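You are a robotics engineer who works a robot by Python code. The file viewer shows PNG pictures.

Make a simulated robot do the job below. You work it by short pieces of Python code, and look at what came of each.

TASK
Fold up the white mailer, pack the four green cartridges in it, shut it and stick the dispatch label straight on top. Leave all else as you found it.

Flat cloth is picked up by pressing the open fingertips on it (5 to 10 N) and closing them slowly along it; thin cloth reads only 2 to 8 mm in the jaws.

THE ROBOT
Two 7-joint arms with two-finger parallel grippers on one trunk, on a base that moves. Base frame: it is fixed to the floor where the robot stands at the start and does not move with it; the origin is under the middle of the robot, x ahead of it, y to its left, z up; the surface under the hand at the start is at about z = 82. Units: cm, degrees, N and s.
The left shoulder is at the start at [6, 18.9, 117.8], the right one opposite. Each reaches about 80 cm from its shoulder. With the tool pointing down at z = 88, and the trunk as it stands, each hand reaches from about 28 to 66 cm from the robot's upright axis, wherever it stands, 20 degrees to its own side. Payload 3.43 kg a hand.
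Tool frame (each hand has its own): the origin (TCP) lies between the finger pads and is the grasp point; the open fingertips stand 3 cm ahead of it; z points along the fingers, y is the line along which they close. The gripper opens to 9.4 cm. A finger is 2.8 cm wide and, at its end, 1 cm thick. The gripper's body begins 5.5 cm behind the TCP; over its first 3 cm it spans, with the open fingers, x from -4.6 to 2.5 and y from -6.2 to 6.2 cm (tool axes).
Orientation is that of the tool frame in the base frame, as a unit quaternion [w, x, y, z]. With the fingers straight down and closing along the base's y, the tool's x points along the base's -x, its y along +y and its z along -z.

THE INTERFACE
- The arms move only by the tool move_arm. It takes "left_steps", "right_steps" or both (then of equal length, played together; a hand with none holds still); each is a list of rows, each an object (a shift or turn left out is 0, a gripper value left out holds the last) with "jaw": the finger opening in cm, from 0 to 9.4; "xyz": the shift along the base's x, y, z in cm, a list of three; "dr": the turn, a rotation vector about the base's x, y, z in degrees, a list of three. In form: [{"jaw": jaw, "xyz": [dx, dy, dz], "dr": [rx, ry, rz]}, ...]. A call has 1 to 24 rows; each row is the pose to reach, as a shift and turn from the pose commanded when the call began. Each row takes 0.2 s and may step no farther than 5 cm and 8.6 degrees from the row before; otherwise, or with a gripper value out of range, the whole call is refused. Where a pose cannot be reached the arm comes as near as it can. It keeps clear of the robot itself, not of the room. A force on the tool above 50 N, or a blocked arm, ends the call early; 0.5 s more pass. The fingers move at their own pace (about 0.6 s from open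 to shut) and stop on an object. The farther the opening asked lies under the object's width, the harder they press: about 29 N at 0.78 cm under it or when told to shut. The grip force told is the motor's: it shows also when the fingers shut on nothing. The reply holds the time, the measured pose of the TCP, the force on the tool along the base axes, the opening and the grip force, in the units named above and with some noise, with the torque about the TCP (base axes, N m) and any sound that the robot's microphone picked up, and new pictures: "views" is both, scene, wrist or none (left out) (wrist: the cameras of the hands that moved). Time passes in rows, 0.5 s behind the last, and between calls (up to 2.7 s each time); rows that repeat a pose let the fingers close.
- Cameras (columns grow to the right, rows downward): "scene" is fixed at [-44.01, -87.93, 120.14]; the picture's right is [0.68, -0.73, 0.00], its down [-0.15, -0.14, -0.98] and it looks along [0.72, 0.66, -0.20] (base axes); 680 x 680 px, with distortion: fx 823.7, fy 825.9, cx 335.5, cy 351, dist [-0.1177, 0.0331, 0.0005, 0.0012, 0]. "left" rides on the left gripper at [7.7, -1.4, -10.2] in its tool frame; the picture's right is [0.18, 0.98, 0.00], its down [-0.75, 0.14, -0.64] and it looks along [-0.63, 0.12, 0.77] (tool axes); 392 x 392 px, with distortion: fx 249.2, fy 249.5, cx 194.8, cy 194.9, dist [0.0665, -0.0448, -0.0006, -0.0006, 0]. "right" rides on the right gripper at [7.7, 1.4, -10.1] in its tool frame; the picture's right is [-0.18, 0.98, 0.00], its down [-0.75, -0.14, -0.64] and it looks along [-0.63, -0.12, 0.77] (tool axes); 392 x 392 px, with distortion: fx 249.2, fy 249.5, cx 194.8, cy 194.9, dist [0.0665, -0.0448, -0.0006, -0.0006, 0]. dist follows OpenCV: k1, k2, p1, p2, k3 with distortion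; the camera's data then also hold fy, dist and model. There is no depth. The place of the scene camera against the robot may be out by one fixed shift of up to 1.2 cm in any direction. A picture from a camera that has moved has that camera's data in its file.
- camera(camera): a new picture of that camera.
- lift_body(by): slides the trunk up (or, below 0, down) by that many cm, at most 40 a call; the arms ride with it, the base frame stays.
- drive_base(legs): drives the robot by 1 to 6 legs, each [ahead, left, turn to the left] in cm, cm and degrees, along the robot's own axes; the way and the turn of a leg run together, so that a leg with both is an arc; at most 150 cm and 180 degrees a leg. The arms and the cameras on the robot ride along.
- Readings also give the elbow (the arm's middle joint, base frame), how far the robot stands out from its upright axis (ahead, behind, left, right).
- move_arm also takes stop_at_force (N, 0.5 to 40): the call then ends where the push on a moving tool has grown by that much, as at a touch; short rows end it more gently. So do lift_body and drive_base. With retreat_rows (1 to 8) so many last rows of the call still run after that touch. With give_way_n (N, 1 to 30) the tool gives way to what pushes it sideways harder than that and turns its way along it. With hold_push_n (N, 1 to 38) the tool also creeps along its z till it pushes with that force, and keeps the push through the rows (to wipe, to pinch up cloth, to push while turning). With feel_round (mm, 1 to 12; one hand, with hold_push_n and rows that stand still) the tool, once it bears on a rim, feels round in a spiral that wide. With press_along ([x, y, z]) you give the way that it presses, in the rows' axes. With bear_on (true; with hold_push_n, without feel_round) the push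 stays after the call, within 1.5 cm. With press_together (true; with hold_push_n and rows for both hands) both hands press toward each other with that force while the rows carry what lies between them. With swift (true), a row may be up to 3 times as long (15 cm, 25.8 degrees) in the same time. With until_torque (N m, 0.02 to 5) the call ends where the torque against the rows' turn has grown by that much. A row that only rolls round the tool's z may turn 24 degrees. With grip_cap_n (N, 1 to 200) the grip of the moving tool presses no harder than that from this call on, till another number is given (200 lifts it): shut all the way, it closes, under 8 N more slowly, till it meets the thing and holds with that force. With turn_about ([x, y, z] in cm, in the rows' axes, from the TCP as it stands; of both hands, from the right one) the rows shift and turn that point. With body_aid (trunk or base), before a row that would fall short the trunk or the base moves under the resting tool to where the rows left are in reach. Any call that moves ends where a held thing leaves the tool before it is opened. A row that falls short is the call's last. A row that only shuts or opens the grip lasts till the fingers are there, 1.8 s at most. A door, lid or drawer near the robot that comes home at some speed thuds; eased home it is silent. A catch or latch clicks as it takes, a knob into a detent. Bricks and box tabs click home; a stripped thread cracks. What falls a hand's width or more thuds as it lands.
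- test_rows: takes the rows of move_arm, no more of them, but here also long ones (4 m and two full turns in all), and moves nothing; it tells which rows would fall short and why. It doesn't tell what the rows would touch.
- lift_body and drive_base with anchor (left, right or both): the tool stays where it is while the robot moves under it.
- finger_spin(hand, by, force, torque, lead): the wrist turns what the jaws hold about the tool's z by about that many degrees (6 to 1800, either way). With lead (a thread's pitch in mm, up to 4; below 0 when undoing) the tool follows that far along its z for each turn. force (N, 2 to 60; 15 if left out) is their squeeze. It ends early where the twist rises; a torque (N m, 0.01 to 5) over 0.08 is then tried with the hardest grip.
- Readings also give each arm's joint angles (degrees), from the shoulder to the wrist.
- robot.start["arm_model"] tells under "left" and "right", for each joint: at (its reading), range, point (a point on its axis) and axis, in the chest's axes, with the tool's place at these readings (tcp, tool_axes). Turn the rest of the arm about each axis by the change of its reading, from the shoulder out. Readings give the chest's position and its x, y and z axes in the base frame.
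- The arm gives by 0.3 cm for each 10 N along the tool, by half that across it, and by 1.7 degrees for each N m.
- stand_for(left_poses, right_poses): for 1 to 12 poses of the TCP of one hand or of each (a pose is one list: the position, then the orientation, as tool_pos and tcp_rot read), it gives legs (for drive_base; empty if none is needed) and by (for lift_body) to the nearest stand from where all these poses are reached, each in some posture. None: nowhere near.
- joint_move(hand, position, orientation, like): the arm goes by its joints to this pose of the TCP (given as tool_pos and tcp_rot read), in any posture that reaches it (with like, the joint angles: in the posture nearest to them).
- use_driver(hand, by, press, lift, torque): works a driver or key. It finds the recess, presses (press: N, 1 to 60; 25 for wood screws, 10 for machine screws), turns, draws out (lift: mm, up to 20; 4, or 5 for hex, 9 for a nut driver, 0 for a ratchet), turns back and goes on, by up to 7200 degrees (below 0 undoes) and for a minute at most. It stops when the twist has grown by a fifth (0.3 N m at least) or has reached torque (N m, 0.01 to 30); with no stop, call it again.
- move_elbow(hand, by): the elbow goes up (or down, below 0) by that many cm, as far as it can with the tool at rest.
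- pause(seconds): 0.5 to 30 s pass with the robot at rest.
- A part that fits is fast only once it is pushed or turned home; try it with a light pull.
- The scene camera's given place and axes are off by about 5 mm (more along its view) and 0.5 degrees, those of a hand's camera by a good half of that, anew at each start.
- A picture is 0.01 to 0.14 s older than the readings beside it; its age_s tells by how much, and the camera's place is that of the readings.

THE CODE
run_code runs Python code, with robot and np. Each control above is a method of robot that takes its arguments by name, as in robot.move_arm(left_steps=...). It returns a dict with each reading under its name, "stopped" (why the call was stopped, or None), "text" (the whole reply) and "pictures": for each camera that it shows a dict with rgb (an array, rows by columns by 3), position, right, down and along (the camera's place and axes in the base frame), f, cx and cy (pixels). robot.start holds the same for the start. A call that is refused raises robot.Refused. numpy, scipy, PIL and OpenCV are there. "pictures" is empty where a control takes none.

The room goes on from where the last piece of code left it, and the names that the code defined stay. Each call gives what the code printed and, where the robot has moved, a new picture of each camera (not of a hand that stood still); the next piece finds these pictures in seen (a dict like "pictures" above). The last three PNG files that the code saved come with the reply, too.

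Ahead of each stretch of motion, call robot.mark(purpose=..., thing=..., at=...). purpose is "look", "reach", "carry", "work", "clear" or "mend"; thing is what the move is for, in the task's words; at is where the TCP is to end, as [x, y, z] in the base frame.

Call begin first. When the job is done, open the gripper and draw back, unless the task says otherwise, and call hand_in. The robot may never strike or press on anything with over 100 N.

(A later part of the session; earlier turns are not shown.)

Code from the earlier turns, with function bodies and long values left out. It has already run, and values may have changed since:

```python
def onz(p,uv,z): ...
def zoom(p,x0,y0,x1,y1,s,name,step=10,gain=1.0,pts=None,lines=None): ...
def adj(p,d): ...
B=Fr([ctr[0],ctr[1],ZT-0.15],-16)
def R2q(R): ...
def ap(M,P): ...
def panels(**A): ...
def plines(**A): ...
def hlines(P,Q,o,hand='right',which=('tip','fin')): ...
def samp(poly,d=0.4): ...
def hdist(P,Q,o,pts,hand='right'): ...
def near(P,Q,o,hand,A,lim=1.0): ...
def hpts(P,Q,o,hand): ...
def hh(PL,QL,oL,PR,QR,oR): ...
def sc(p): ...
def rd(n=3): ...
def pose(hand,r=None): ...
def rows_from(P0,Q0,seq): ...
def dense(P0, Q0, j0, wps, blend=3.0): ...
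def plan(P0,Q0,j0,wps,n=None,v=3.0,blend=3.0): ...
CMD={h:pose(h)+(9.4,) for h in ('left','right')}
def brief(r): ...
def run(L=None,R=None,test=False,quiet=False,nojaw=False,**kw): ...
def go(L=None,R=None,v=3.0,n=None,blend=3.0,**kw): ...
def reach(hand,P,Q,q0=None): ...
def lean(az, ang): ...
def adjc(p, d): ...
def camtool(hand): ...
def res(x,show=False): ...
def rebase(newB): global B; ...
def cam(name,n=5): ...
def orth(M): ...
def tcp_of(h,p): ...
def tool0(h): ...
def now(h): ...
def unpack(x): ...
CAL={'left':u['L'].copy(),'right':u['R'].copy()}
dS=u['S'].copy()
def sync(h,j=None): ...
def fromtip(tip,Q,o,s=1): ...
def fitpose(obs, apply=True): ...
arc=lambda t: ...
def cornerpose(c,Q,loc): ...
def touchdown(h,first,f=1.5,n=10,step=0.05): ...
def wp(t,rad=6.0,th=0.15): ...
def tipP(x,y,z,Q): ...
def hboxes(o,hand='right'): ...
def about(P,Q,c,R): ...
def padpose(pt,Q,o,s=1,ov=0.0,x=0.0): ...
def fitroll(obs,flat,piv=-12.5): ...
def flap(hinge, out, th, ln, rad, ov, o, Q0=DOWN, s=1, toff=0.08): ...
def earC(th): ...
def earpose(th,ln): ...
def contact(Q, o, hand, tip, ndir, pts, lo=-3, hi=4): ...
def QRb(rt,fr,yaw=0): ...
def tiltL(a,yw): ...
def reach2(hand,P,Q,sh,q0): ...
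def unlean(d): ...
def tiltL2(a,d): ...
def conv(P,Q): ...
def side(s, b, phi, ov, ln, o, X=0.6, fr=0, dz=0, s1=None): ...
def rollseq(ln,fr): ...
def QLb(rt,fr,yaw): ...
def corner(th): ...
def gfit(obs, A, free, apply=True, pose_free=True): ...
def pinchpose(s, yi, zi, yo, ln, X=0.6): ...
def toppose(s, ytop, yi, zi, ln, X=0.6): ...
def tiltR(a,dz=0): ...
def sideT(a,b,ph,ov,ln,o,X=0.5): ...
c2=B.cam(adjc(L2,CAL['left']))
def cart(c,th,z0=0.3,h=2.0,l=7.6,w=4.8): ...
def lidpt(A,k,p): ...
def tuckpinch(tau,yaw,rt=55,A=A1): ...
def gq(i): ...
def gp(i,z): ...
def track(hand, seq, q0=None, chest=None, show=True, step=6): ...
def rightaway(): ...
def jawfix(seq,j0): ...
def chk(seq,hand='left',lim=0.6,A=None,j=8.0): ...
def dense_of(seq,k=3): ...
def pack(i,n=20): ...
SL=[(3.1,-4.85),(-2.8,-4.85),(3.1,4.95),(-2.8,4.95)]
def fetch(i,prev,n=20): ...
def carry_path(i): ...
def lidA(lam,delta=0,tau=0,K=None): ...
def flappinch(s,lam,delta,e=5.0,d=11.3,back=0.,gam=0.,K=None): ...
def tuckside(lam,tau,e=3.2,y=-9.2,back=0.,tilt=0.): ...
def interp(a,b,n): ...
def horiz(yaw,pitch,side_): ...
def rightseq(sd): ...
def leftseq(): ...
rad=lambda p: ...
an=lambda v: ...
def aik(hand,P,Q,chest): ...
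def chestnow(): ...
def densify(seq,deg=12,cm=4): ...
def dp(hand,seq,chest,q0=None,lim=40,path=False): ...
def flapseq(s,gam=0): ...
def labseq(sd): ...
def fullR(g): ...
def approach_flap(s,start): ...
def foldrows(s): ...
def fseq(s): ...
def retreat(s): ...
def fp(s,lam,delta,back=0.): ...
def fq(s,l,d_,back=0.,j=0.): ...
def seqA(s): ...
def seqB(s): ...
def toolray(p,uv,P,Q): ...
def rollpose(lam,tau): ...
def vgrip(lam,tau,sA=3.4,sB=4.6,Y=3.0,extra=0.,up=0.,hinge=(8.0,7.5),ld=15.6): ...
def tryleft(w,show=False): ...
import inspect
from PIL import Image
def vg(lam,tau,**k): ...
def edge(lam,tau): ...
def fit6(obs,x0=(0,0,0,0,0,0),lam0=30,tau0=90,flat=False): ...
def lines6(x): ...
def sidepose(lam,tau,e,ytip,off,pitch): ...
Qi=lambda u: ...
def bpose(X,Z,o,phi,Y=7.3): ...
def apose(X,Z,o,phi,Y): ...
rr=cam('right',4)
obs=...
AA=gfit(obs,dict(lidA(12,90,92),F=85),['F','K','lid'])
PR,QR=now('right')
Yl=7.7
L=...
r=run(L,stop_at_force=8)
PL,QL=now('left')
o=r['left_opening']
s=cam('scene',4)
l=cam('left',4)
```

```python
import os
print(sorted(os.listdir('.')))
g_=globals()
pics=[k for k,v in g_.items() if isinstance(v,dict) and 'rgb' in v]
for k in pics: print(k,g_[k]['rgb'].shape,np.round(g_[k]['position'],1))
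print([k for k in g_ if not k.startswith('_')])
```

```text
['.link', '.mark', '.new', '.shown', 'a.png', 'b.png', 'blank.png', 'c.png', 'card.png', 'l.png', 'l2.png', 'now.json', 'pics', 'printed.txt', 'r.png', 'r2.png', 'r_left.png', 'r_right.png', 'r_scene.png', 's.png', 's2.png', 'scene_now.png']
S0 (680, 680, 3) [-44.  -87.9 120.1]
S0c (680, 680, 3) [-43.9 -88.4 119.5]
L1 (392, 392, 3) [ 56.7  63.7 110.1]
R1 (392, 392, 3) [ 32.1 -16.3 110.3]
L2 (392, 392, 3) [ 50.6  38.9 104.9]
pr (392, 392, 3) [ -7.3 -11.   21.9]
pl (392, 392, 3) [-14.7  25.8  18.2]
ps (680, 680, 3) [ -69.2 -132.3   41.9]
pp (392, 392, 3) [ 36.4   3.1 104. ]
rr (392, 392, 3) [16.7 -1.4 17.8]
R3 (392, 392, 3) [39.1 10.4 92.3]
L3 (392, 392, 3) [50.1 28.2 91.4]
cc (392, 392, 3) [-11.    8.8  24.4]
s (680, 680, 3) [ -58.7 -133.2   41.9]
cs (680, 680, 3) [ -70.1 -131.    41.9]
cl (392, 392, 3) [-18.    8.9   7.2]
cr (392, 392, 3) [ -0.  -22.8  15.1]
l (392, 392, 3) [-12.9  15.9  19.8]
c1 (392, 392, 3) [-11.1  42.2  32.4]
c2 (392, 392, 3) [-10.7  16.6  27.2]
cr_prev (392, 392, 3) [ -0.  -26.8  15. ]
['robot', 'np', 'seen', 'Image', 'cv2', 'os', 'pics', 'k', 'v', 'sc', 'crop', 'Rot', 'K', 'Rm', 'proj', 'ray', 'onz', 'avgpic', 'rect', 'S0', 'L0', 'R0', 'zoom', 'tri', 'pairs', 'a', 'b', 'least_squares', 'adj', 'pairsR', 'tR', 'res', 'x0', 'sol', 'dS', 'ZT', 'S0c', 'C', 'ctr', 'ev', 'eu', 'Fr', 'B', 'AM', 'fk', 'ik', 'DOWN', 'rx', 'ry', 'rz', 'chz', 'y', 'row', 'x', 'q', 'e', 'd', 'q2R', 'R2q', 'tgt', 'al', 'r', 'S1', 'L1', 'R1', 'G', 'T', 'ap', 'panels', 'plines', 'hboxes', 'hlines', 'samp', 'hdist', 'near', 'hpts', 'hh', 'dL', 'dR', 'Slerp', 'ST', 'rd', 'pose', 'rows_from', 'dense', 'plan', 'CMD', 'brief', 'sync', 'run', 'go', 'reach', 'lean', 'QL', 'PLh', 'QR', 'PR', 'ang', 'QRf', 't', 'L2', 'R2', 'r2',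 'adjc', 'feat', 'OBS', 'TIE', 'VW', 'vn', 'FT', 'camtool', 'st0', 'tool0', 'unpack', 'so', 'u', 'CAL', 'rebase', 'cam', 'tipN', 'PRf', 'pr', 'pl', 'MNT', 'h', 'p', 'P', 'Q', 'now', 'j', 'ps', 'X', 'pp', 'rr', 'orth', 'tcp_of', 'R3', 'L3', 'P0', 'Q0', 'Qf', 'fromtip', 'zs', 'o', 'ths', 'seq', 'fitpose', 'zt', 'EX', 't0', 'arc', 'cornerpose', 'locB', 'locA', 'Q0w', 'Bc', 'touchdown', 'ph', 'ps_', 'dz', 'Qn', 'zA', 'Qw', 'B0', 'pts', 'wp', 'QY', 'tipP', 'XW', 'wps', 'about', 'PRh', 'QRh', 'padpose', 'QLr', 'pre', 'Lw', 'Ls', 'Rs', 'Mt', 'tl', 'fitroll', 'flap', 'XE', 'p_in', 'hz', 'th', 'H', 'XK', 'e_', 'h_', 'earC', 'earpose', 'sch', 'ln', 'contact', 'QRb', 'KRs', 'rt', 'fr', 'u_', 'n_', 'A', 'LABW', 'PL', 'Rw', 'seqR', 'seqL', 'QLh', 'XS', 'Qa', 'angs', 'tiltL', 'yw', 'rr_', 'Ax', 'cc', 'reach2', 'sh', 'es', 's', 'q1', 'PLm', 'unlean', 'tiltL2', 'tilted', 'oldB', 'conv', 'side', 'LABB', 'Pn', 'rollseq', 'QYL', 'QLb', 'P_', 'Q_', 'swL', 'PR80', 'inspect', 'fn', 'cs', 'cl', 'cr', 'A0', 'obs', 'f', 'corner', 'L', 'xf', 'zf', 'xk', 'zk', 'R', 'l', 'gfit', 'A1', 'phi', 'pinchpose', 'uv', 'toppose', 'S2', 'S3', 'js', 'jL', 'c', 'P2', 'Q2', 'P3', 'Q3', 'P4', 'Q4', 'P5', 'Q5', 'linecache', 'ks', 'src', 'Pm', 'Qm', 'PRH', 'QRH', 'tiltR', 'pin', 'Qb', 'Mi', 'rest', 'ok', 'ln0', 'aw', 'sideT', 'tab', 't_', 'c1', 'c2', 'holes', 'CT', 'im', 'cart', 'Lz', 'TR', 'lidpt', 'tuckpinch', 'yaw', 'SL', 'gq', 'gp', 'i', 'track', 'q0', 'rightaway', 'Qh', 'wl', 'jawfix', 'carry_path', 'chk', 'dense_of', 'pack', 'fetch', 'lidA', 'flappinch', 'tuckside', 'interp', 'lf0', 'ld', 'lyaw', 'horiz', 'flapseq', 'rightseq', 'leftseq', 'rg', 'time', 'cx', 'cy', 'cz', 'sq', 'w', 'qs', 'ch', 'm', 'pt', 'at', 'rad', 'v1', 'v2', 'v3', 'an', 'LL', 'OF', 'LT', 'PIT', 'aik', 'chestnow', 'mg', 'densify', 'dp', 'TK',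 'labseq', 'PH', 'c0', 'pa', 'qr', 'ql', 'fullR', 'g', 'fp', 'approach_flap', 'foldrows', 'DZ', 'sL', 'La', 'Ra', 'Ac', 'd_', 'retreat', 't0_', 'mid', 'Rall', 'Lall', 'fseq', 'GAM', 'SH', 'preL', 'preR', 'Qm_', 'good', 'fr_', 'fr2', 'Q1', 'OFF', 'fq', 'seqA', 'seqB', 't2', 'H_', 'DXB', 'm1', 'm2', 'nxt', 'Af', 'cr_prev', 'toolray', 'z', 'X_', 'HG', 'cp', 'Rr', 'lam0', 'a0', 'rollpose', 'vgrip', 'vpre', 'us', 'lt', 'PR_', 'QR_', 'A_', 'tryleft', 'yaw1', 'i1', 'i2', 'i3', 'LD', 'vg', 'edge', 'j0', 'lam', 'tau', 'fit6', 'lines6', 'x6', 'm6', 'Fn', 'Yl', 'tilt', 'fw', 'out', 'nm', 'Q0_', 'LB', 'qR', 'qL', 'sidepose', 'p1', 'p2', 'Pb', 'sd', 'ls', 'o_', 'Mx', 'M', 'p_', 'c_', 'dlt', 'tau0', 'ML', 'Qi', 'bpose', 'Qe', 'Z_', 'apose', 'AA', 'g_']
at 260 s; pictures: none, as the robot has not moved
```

```python
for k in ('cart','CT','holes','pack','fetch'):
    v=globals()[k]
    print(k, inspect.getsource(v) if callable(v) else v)
fs=sorted(os.listdir('pics')); print(len(fs),fs[:6],fs[-12:])
zoom(c2,0,0,392,260,2.5,'a.png',step=20)
```

```text
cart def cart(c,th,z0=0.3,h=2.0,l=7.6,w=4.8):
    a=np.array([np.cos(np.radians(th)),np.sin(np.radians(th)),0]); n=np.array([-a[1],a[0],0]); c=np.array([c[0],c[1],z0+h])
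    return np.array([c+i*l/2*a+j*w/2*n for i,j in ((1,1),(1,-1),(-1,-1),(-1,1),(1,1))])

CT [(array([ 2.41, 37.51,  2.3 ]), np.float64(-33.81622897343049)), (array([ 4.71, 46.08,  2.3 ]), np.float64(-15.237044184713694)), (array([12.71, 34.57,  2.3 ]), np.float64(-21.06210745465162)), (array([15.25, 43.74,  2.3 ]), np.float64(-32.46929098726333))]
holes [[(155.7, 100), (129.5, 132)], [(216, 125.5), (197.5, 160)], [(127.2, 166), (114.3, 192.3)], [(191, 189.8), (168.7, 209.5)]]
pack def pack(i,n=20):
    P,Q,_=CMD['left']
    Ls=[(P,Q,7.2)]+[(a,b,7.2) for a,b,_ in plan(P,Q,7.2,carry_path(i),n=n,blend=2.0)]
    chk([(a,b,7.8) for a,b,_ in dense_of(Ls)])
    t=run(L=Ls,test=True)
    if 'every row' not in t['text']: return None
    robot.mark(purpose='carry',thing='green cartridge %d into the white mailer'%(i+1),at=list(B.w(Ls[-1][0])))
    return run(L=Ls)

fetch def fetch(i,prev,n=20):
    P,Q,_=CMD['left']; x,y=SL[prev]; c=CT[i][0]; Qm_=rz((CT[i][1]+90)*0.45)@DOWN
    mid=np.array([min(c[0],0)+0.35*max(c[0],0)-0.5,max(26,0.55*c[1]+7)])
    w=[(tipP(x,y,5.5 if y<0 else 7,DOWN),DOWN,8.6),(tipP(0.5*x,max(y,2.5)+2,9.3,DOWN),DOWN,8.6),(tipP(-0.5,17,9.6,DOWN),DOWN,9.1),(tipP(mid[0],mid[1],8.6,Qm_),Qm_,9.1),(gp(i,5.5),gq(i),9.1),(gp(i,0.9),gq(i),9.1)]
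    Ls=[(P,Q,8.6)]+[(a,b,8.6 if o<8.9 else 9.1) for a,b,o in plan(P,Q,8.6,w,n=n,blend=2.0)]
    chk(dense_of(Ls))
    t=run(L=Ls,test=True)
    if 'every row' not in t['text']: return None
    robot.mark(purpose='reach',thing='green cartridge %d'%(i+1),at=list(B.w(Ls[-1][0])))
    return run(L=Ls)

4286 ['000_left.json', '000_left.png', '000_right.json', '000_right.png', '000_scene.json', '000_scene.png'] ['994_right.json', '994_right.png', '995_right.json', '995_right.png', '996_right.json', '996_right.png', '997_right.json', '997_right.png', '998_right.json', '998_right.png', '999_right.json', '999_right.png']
at 260 s; pictures: a.png
```

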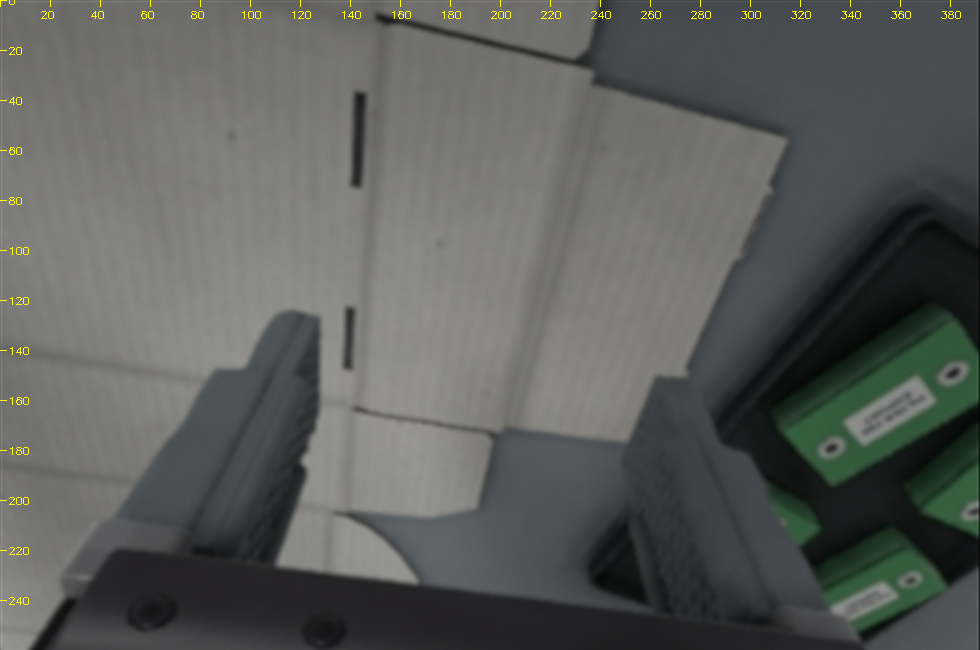

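```python
import json
print(SL)
ids=sorted((int(f.split('_')[0]),f) for f in fs if f.endswith('_left.json'))
print(json.load(open('pics/'+ids[-1][1])))
last=None; groups=[]
for n_,f in ids[-260:]:
    d=json.load(open('pics/'+f)); p=np.array(d['position'])
    if last is None or np.linalg.norm(p-last)>0.5: groups.append([]); 
    groups[-1].append(n_); last=p
for gr in groups[-22:]:
    d=json.load(open('pics/%03d_left.json'%gr[-1])); print(gr[0],gr[-1],len(gr),B.l(d['position']).round(1))
```

```text
[(3.1, -4.85), (-2.8, -4.85), (3.1, 4.95), (-2.7, 5.1)]
{'position': [50.34, 34.1, 97.49], 'right': [0.9175, -0.1488, 0.3688], 'down': [-0.3684, -0.6676, 0.647], 'along': [0.1499, -0.7295, -0.6674], 'f': 249.2, 'cx': 194.8, 'cy': 194.9, 'fy': 249.5, 'dist': [0.0665, -0.0448, -0.0006, -0.0006, 0], 'model': 'radial', 'age_s': 0.036}
1350 1387 16 [-10.7  13.5  14.6]
1390 1400 6 [-6.2 34.6 13.9]
1473 1478 6 [-6.6 -2.6 13.9]
1481 1487 7 [-2.2 42.9 14.1]
1490 1495 6 [-12.4  -3.   13.8]
1498 1504 7 [ 6.1 32.5 13.9]
1507 1512 6 [-7.5  7.3 13.9]
1515 1522 8 [ 6.1 42.  13.9]
1525 1591 9 [-13.3   7.   13.9]
1594 1629 19 [ 3.  38.9 26.8]
1634 1698 49 [-13.6  12.1  24.5]
1700 1961 72 [-20.5  11.3   7.7]
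1967 1979 7 [-15.1  14.8  27.8]
1985 2037 20 [-16.8  14.5  22.5]
2044 2059 9 [-12.8  15.4  22.7]
2061 2075 7 [-12.1  15.4  20.3]
2079 2088 6 [-12.8  15.4  19.5]
at 260 s; pictures: none, as the robot has not moved
```

```python
def oldpic(lo,hi,name='left',n=4):
    ns=[k for k in range(lo,hi+1) if os.path.exists('pics/%03d_%s.json'%(k,name))][-n:]
    d=json.load(open('pics/%03d_%s.json'%(ns[-1],name))); d={k:(np.array(v) if isinstance(v,list) else v) for k,v in d.items()}
    d['rgb']=np.mean([np.asarray(Image.open('pics/%03d_%s.png'%(k,name)).convert('RGB')).astype(float) for k in ns],0).astype(np.uint8)
    return B.cam(adj(d,dS) if name=='scene' else adjc(d,CAL[name]))
o1=oldpic(2044,2059); o2=oldpic(1634,1698); o3=oldpic(1594,1629)
zoom(o1,95,40,230,170,7,'a.png',gain=1.7)
zoom(o2,0,0,392,260,2.5,'b.png',step=20,gain=1.3)
zoom(o3,0,0,392,260,2.5,'c.png',step=20,gain=1.3)
print(onz(o1,(126,88),2.2),onz(o1,(114,72),2.2),onz(o1,(114,101),2.2),onz(o1,(114,137),2.2))
```

```text
[[-4.94  8.22  2.2 ]] [[-5.91  9.43  2.2 ]] [[-5.98  7.17  2.2 ]] [[-6.08  3.84  2.2 ]]
at 260 s; pictures: a.png, b.png, c.png
```

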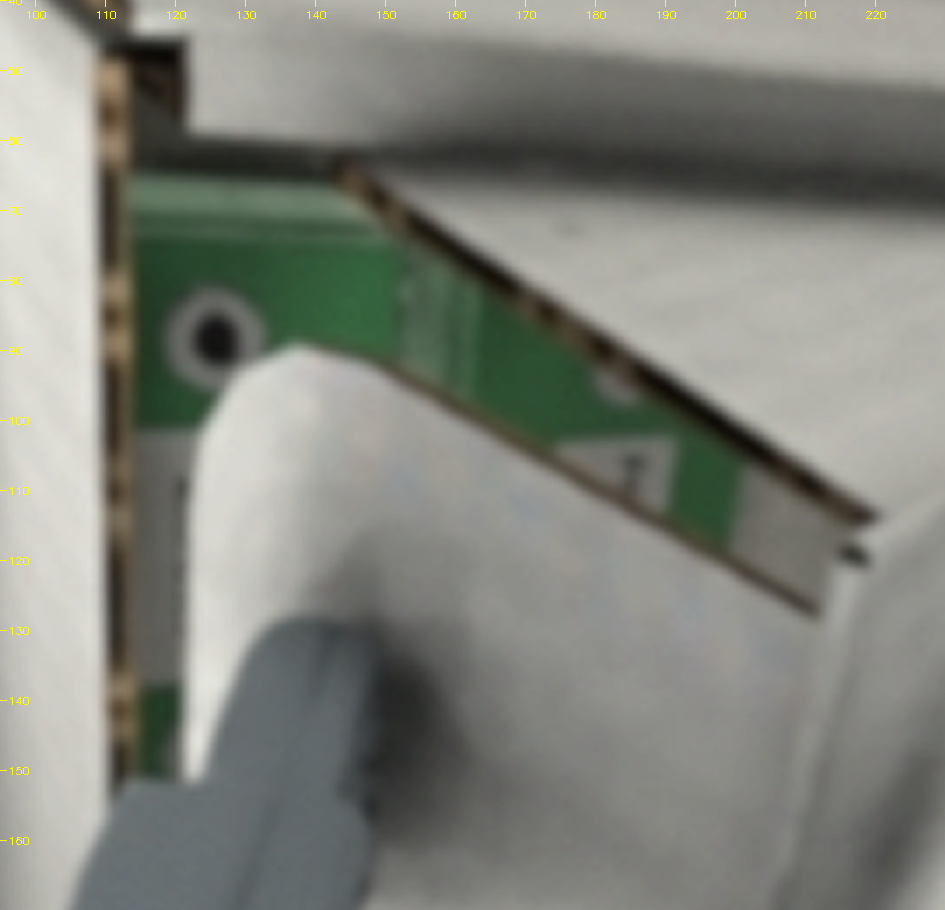

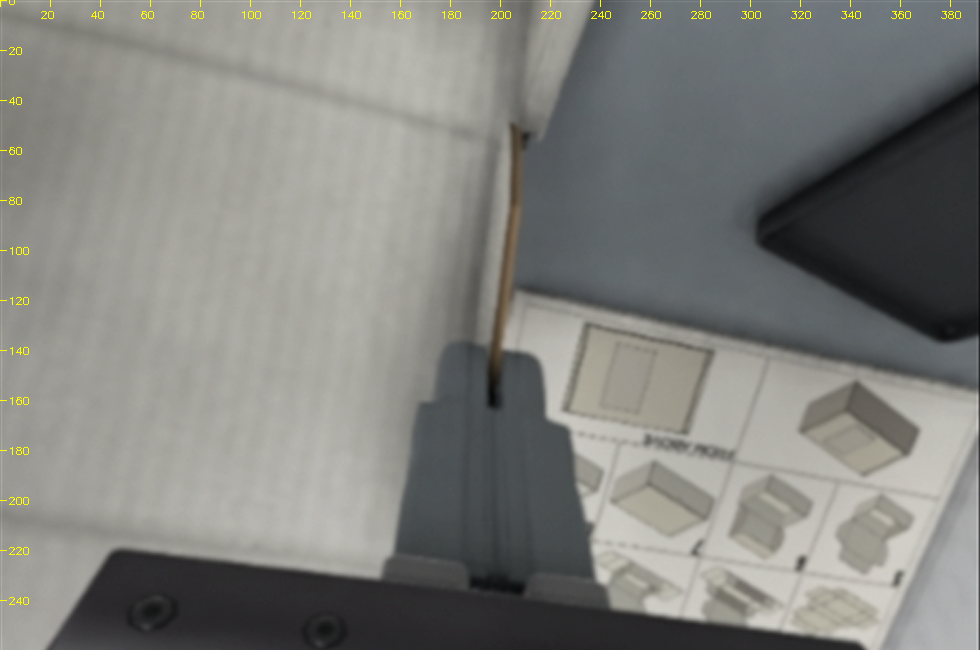

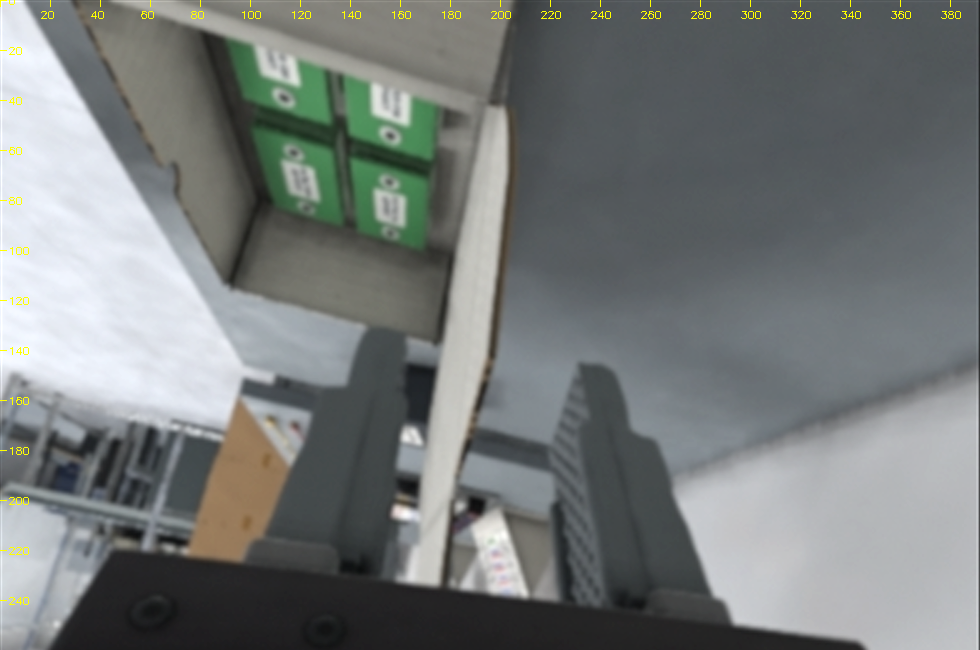

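```python
for uv in ((126,88.3),(152,82),(163.5,85),(183.5,93.5),(191,103),(200.5,110),(130,74),(114,101.5)): print(uv,onz(o1,uv,2.2).round(2))
o4=oldpic(1985,2037); o5=oldpic(2061,2075)
zoom(o4,140,55,250,125,8,'a.png',gain=1.7)
zoom(o5,135,60,210,125,12,'b.png',gain=1.9)
for nm,p_,uvs in (('o3',o3,((113.5,39),(156,54),(117.5,61),(155.7,72.5),(122.5,82),(156.5,93))),):
    for uv in uvs: print(nm,uv,onz(p_,uv,2.2).round(2))
```

```text
(126, 88.3) [[-4.94  8.2   2.2 ]]
(152, 82) [[-2.62  8.72  2.2 ]]
(163.5, 85) [[-1.47  8.47  2.2 ]]
(183.5, 93.5) [[0.78 7.67 2.2 ]]
(191, 103) [[1.85 6.71 2.2 ]]
(200.5, 110) [[3.22 5.9  2.2 ]]
(130, 74) [[-4.61  9.32  2.2 ]]
(114, 101.5) [[-5.98  7.13  2.2 ]]
o3 (113.5, 39) [[-5.51  6.4   2.2 ]]
o3 (156, 54) [[0.35 6.64 2.2 ]]
o3 (117.5, 61) [[-5.21  1.97  2.2 ]]
o3 (155.7, 72.5) [[0.68 2.57 2.2 ]]
o3 (122.5, 82) [[-4.65 -3.32  2.2 ]]
o3 (156.5, 93) [[ 1.36 -3.06  2.2 ]]
at 260 s; pictures: a.png, b.png
```

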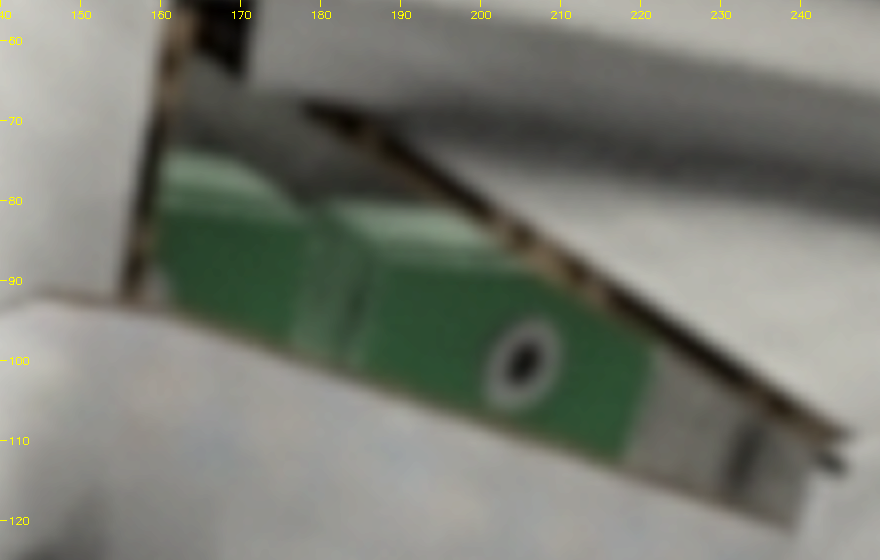

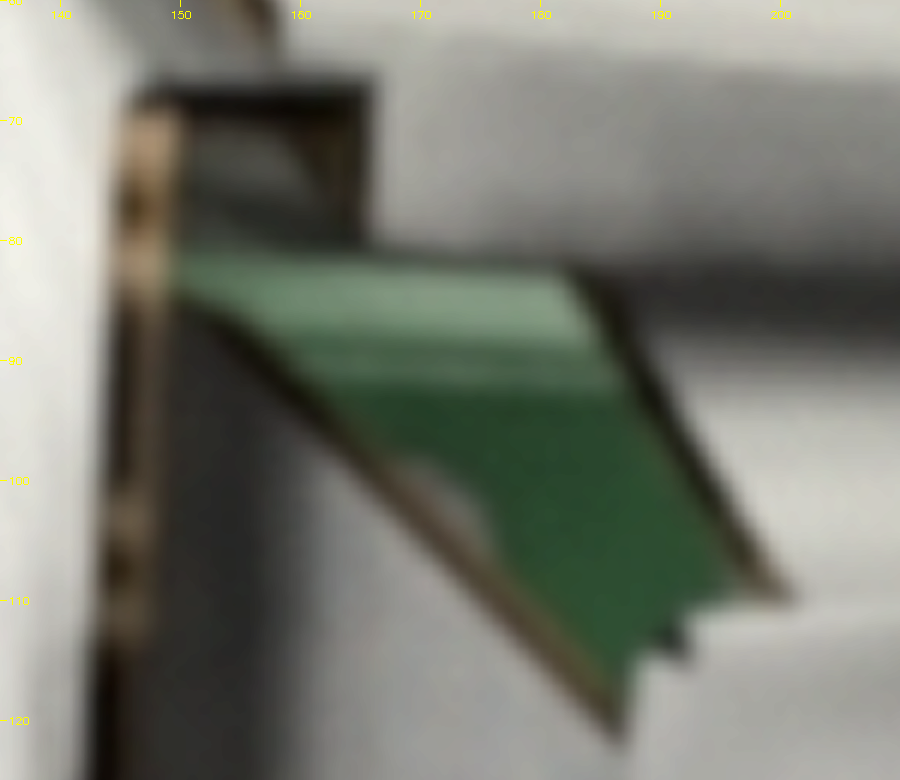

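```python
sync('left',6.4); PL,QL,_=CMD['left']
L=[(PL+[0,0,-d],QL,6.4) for d in (0.15,0.3,0.5,0.7,0.9,1.1,1.3,1.45,1.6,1.75,1.9)]
robot.mark(purpose="work",thing="white mailer: press the lid home",at=B.w(L[-3][0]).tolist())
r=run(L,stop_at_force=18)
PL,QL=now('left'); o=r['left_opening']; print('A',(PL+QL@[0,o/2,3]).round(2),'B',(PL+QL@[0,-o/2,3]).round(2))
s=cam('scene',4); l=cam('left',4)
zoom(s,215,305,385,435,5.5,'a.png',gain=1.3)
zoom(l,90,0,392,260,3.2,'b.png',gain=1.2)
```

```text
t=261.4 stopped=stopped in row 7 (left hand): the force on the tool changed by as much as was asked; the commanded pose now lies on the row's line, as far along as the tool got
 left P=[-7.41  7.4  10.6 ] z=[ 0.39 -0.   -0.92] y=[0.92 0.01 0.39] F=[ 0.98 -0.06  1.8 ] T=[-0.   -0.11 -0.08] open=6.42 grip=0.6
 right P=[9.34 4.11 8.68] z=[ 0.02  0.43 -0.9 ] y=[ 0.02 -0.9  -0.43] F=[0.78 0.19 0.1 ] T=[ 0.03 -0.03  0.01] open=1.07 grip=0.1
 left joints allow a turn about the tool's z of: [80.0, -360.0] | stops so far: 1, the hardest at 72 N | stopped in row 7 (left hand): the force on the tool changed by as much as was asked; the commanded pose now lies on the row's line, as far along as the tool got
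A [-3.37  7.62  8.92] B [-9.29  7.55  6.43]
at 261 s; pictures: scene, a.png, b.png
```

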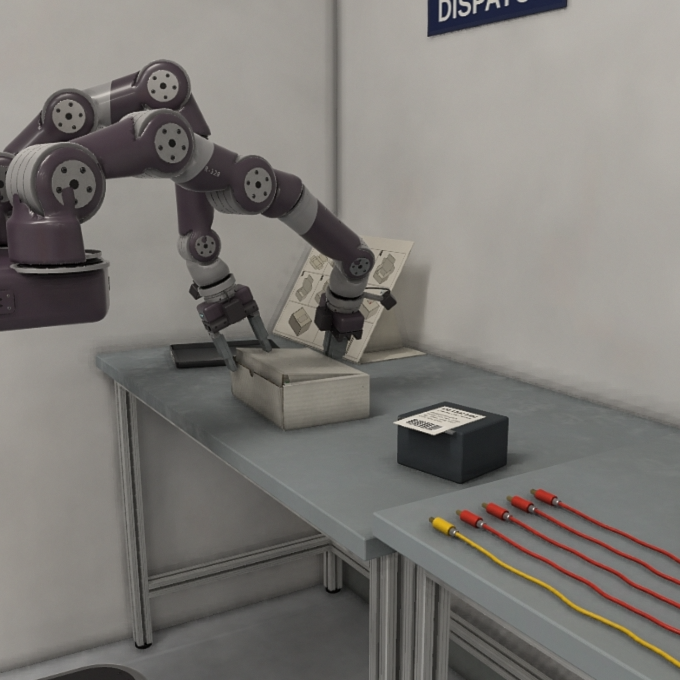

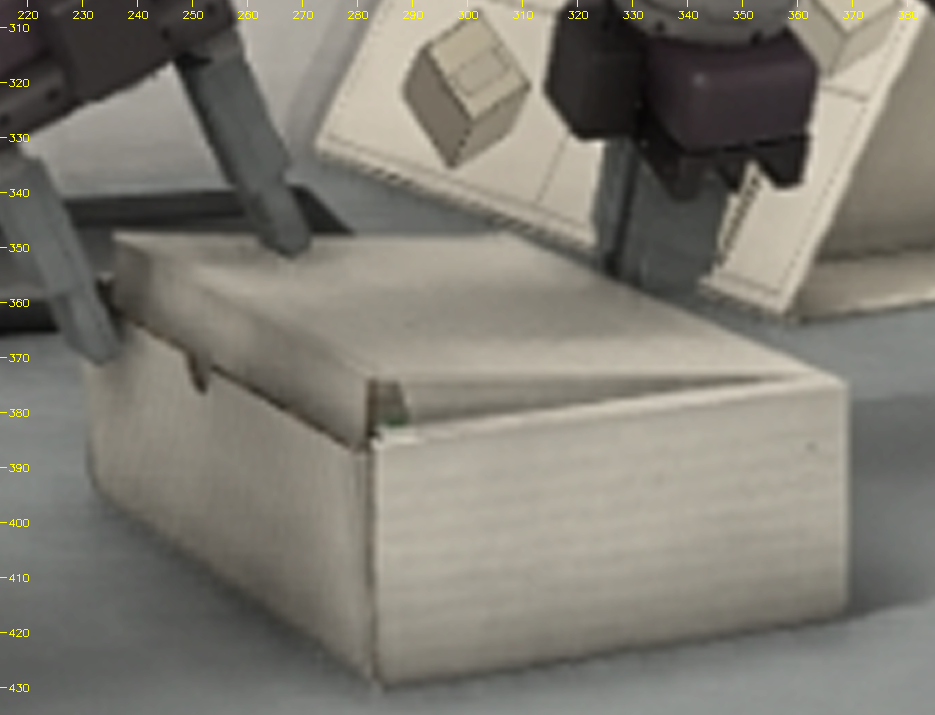

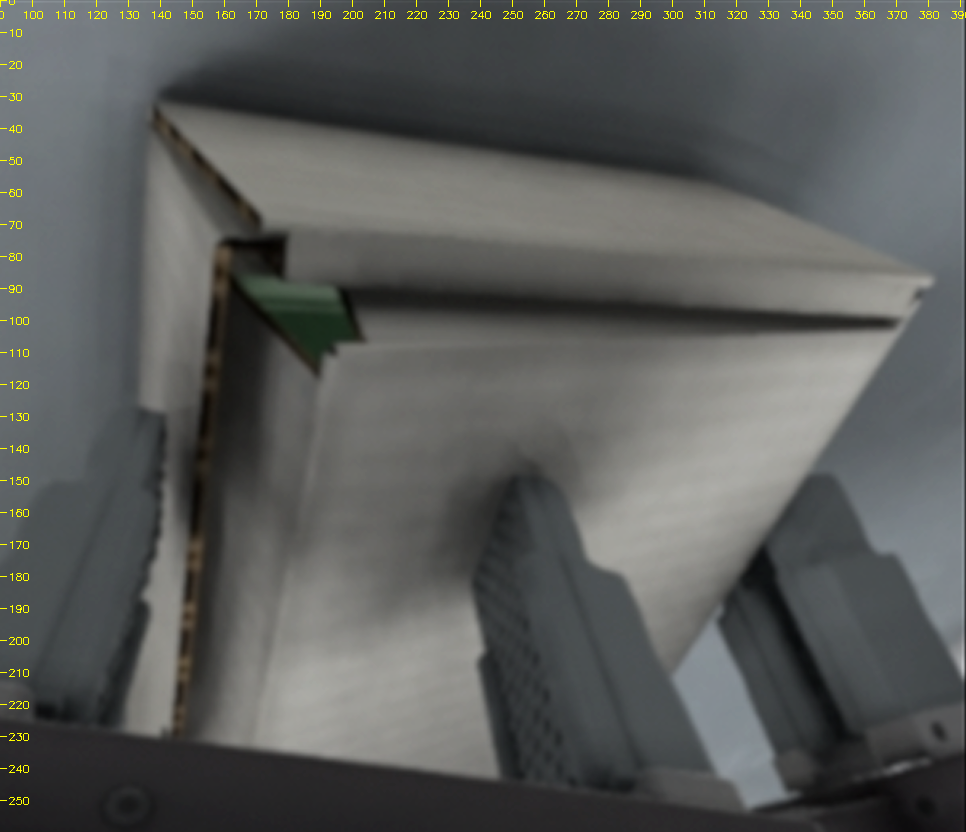

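```python
rr=cam('right',4)
obs=[(s,'base',(-8.06,12.4,-0.08),(232.3,393.5)),(s,'base',(-8.06,-12.45,-0.08),(283.7,429.8)),(s,'base',(8.06,-12.6,-0.08),(369.3,416.7)),
(s,'F',(7.4,12.35,0),(279.9,386.5)),(s,'tuck',(0,11.1,-0.08),(236,347)),(s,'tuck',(0,-11.1,0),(282.7,374)),
(l,'base',(-8.0,12.4,0),(138.5,33.5),.5),(l,'F',(7.4,-12.35,0),(160,77),.5),(l,'F',[(7.4,-12.35,0),(7.4,0,0)],(149,200),1),(l,'oL',(7.55,7.85,0),(171,70),.5),(l,'oL',(7.55,-7.85,0),(381,87),.5),(l,'lid',(15.75,11.4,0),(193,110),.5),(l,'lid',(0,11.4,0),(372,101),.5)]
AA=gfit(obs,dict(lidA(7,90,92),F=85),['F','K','lid'])
panels(**AA); print('F top',ap(panels.fr['F'],[7.4,-8,0]),'hinge',ap(panels.fr['lid'],[0,8,0]),'apex',ap(panels.fr['tuck'],[0,8,0]))
PL,QL=now('left'); PR,QR=now('right'); print('B',(PL+QL@[0,-o/2,3]).round(2),'A',(PL+QL@[0,o/2,3]).round(2),'R tip',PR+QR@[0,0,3.])
zoom(l,120,20,240,240,4,'a.png',gain=1.3,lines=plines(**AA))
zoom(rr,80,110,260,250,5,'c.png',gain=1.3,lines=plines(**AA))
ch=chestnow()
for X_ in (9.4,11.3,13.2):
    print(X_,[round(aik('right',PR+[X_-9.4,0.9,-2],QR,ch)[1].max(),0) if len(aik('right',PR+[X_-9.4,0.9,-2],QR,ch)[1]) else None])
```

```text
pose [-0.22 -0.01  0.78] {'F': np.float64(85.5), 'K': np.float64(87.6), 'lid': np.float64(86.2)} 
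res [-1.1  0.6 -0.2 -0.6 -0.9 -0.7 -0.3 -0.6 -1.   1.3  0.2 -0.7 -1.2  0.8 -0.1 -1.4  0.2  2.2  1.6  0.7  0.3 -0.1  0.3  1.3  0.5 -0.  -0.   0. ]
F top [-8.55  8.    7.46] hinge [8.29 8.   7.47] apex [-7.37  8.    9.17]
B [-8.96  7.68  6.43] A [-3.05  7.67  8.92] R tip [9.74 5.2  5.96]
9.4 [np.float64(19.0)]
11.3 [np.float64(14.0)]
13.2 [None]
at 261 s; pictures: a.png, c.png
```

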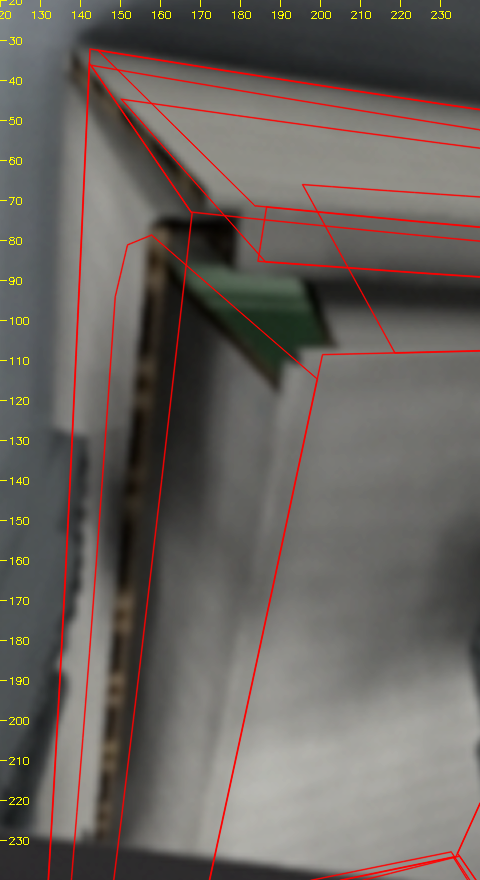

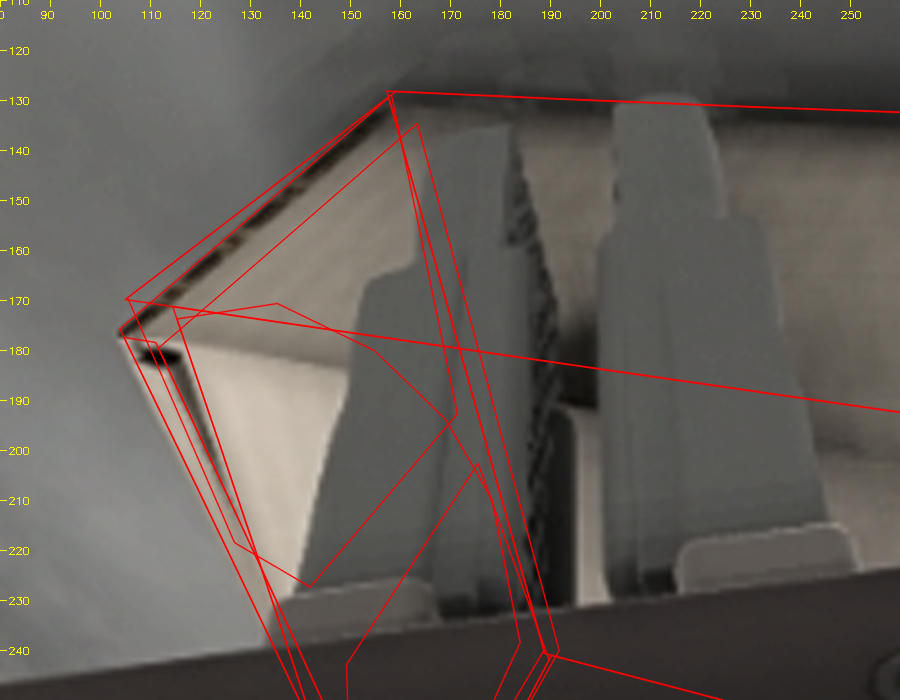

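```python
sync('left',6.4); sync('right',1.1); PR,QR,_=CMD['right']; PL,QL,_=CMD['left']
pts=[(-9.0,6.9,6.4,25,7.6),(-8.95,7.8,7.0,30,7.3),(-8.4,8.45,7.0,34,7.0),(-7.7,8.45,7.0,35,6.8),(-7.25,8.45,7.0,35,6.7),(-7.05,8.45,7.0,35,6.7),(-7.02,8.7,7.0,35,6.7),(-6.98,9.0,7.0,35,6.7),(-6.95,9.3,7.0,35,6.7),(-7.4,9.35,7.0,35,6.7),(-8.4,9.0,7.0,35,6.6),(-9.1,8.0,7.0,35,6.5),(-9.15,6.9,7.0,35,6.4),(-8.8,6.3,7.0,35,6.4),(-8.2,6.25,7.0,35,6.4),(-7.75,6.25,7.0,35,6.4),(-7.45,6.25,7.0,35,6.4)]
L=[bpose(*a) for a in pts]
R=[(PR,QR,1.1)]*10+[(PR+np.array([0,0.6,-0.5])*u,QR,1.1) for u in (0.4,0.8,1,1,1,1,1)]
print([ (p+q@[0,o_/2,3]).round(1)[[0,2]].tolist() for p,q,o_ in L])
t=run(L,R,test=True)
if 'every row' in t['text']:
    robot.mark(purpose="mend",thing="white mailer: ease the lid off the cartridge and take the box between both hands",at=B.w(L[-1][0]).tolist())
    r=run(L,R)
    s=cam('scene',4); l=cam('left',4)
    zoom(s,215,305,385,435,5.5,'a.png',gain=1.3)
    zoom(l,60,0,392,260,3,'b.png',gain=1.2)
```

```text
[[-3.2, 9.6], [-2.9, 11.3], [-2.6, 12.4], [-2.0, 12.5], [-1.5, 12.5], [-1.3, 12.5], [-1.3, 12.7], [-1.2, 13.0], [-1.2, 13.3], [-1.7, 13.4], [-2.7, 13.0], [-3.4, 12.0], [-3.4, 10.9], [-3.1, 10.3], [-2.5, 10.3], [-2.0, 10.3], [-1.7, 10.3]]
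every row is in reach
t=265.3 stopped=None
 left P=[-6.67  6.27 10.69] z=[ 0.55 -0.   -0.84] y=[ 0.84 -0.01  0.55] F=[-5.31 -0.01  1.1 ] T=[-0.    0.24  0.  ] open=7.09 grip=2.1
 right P=[9.84 4.47 8.55] z=[ 0.03  0.42 -0.91] y=[ 0.01 -0.91 -0.42] F=[ 3.5  -2.03  6.3 ] T=[-0.16  0.02  0.03] open=1.05 grip=0.1
 left joints allow a turn about the tool's z of: [80.0, -300.0] | right joints allow a turn about the tool's z of: [180.0, -170.0] | stops so far: 1, the hardest at 72 N
at 265 s; pictures: scene, right, left, a.png, b.png
```

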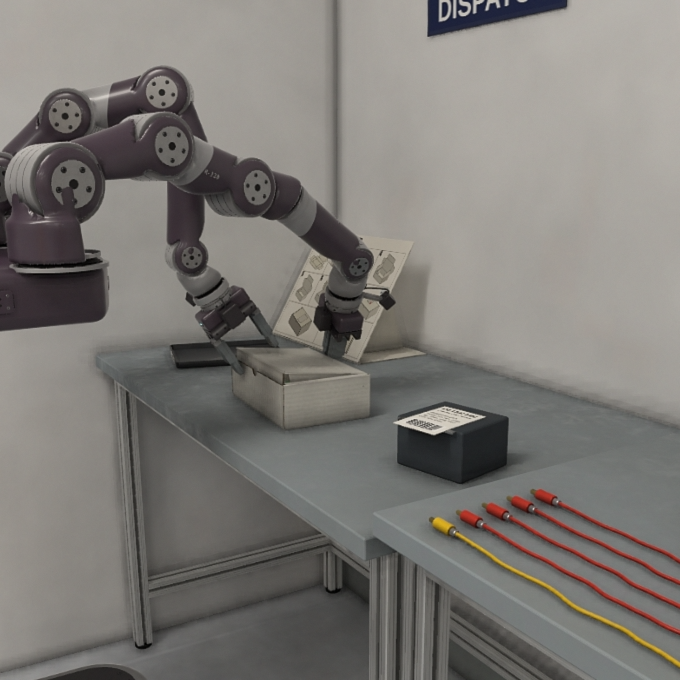

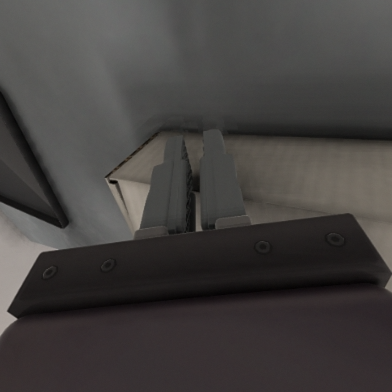

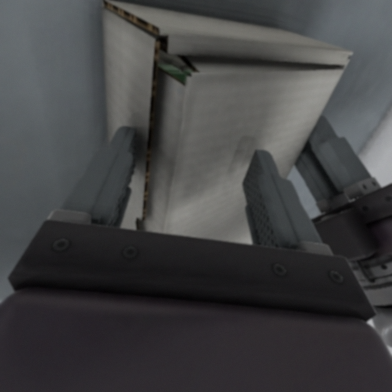

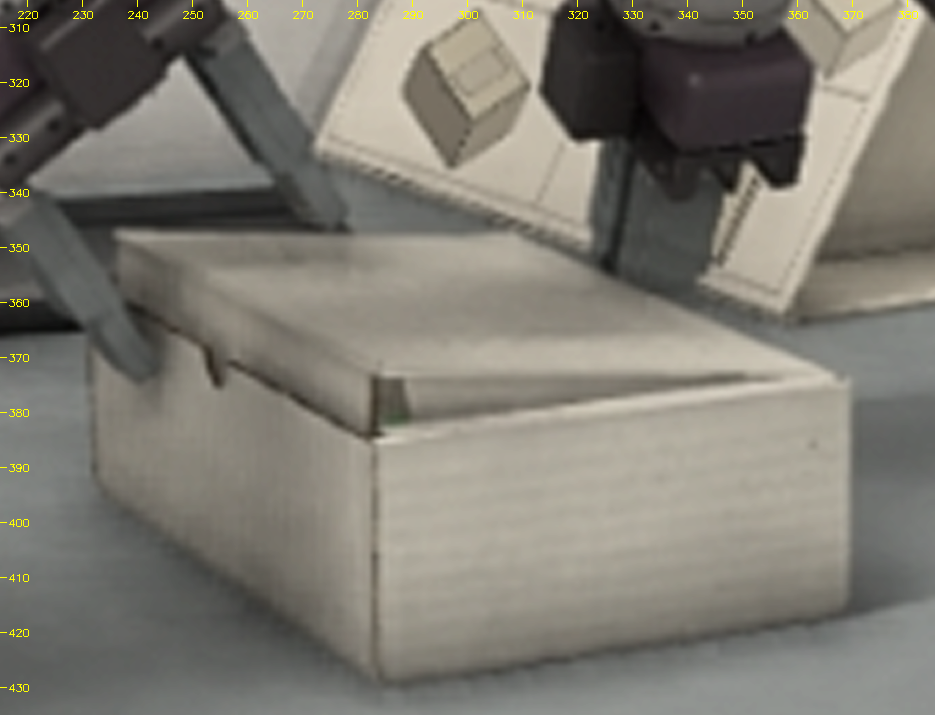

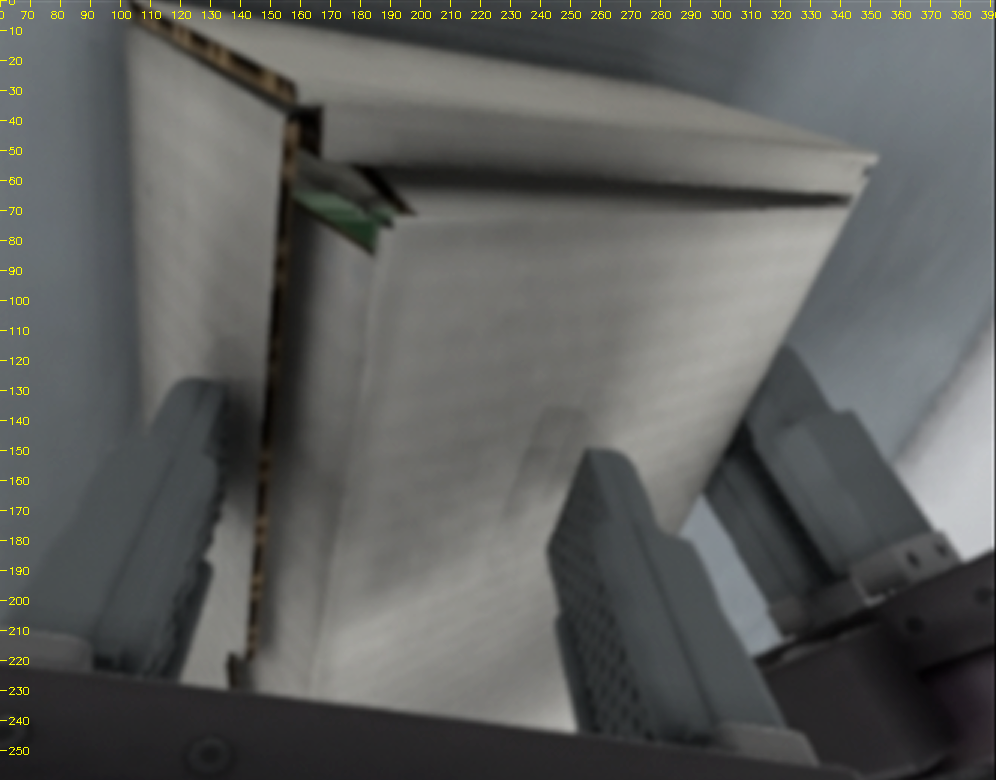

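```python
fs=sorted(os.listdir('pics')); sn=sorted(int(f.split('_')[0]) for f in fs if f.endswith('_scene.png')); print(sn[-24:])
def simg(ns): return np.mean([np.asarray(Image.open('pics/%03d_scene.png'%k).convert('L')).astype(float) for k in ns],0)
def edge_y(im,x0,x1,y0,y1):
    pr_=im[y0:y1,x0:x1].mean(1); g=np.abs(np.diff(pr_)); i=g.argmax(); w=g[max(i-1,0):i+2]; return y0+0.5+(w*np.arange(max(i-1,0),max(i-1,0)+len(w))).sum()/w.sum()
for k in sn[-24:]:
    im=simg([k]); print(k,round(edge_y(im,246,256,342,353),2),round(edge_y(im,284,288,369,378),2),round(edge_y(im,300,310,420,434),2))
```

```text
[2043, 2052, 2057, 2059, 2062, 2063, 2064, 2065, 2070, 2080, 2081, 2082, 2083, 2088, 2092, 2093, 2094, 2095, 2100, 2111, 2112, 2113, 2114, 2119]
2043 345.53 373.25 426.27
2052 345.5 373.5 426.28
2057 345.53 373.5 426.29
2059 345.45 373.41 426.27
2062 345.37 371.42 426.35
2063 345.38 371.49 426.32
2064 345.39 370.94 426.3
2065 345.37 370.93 426.33
2070 345.4 371.42 426.33
2080 347.56 374.44 426.32
2081 347.55 374.47 426.33
2082 347.56 374.47 426.34
2083 347.58 374.46 426.27
2088 347.56 374.46 426.31
2092 347.43 374.21 426.36
2093 347.44 374.22 426.34
2094 347.43 374.2 426.35
2095 347.44 374.21 426.31
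2100 347.43 374.16 426.36
2111 347.22 373.64 425.5
2112 347.21 373.63 425.5
2113 347.22 373.63 425.5
2114 347.22 373.66 425.51
2119 347.22 373.64 425.48
at 265 s; pictures: none, as the robot has not moved
```

```python
PR,QR,_=CMD['right']
L=[bpose(*a) for a in ((-8.1,6.3,7.0,35,6.4),(-8.65,7.0,7.0,35,6.4),(-8.6,8.0,7.0,35,6.4),(-8.0,8.45,7.0,35,6.4),(-7.35,8.45,7.0,35,6.4))]
R=[(PR+np.array([0,-0.3,0.45])*u,QR,1.1) for u in (0.5,1,1,1,1)]
robot.mark(purpose="mend",thing="white mailer: ease the lid off the cartridge",at=B.w(L[-1][0]+[0.3,0,0.8]).tolist())
r=run(L,R)
PL,QL=now('left'); print('B',(PL+QL@[0,-3.5,3]).round(2))
P0,Q0,_=CMD['left']
L=[(P0+[0,0,d],Q0,7.0) for d in (0,0,0,0,0.15,0.35,0.6,0.8,0.9)]
r=run(L,hold_push_n=6,press_along=(B.R@[1,0,0]).tolist())
PL,QL=now('left'); print('B',(PL+QL@[0,-3.5,3]).round(2))
s=cam('scene',4); l=cam('left',4)
zoom(s,215,305,385,435,5.5,'a.png',gain=1.3)
zoom(l,60,0,392,260,3,'b.png',gain=1.2)
```

```text
t=266.7 stopped=None
 left P=[-6.23  6.27 12.93] z=[ 0.55  0.   -0.83] y=[ 0.83 -0.01  0.55] F=[-0.74  0.58  0.2 ] T=[-0.03 -0.02 -0.02] open=7.01 grip=0.0
 right P=[9.63 4.36 8.67] z=[ 0.03  0.42 -0.91] y=[ 0.01 -0.91 -0.42] F=[-0.1   0.28 -0.9 ] T=[-0.04 -0.   -0.01] open=1.06 grip=0.1
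 left joints allow a turn about the tool's z of: [80.0, -270.0] | right joints allow a turn about the tool's z of: [180.0, -170.0] | stops so far: 1, the hardest at 72 N
B [-7.46  6.48  8.49]
t=268.9 stopped=None
 left P=[-5.71  6.29 13.72] z=[ 0.55  0.   -0.84] y=[ 0.84 -0.01  0.55] F=[-5.75  0.9   0.4 ] T=[-0.01  0.22  0.  ] open=7.12 grip=2.1
 right P=[9.87 4.18 8.55] z=[ 0.03  0.42 -0.9 ] y=[ 0.01 -0.91 -0.42] F=[ 5.63  0.02 -0.9 ] T=[-0.   -0.08 -0.02] open=1.06 grip=0.1
 left joints allow a turn about the tool's z of: [80.0, -320.0] | stops so far: 1, the hardest at 72 N
B [-7.14  6.46  9.19]
at 269 s; pictures: scene, left, a.png, b.png
```

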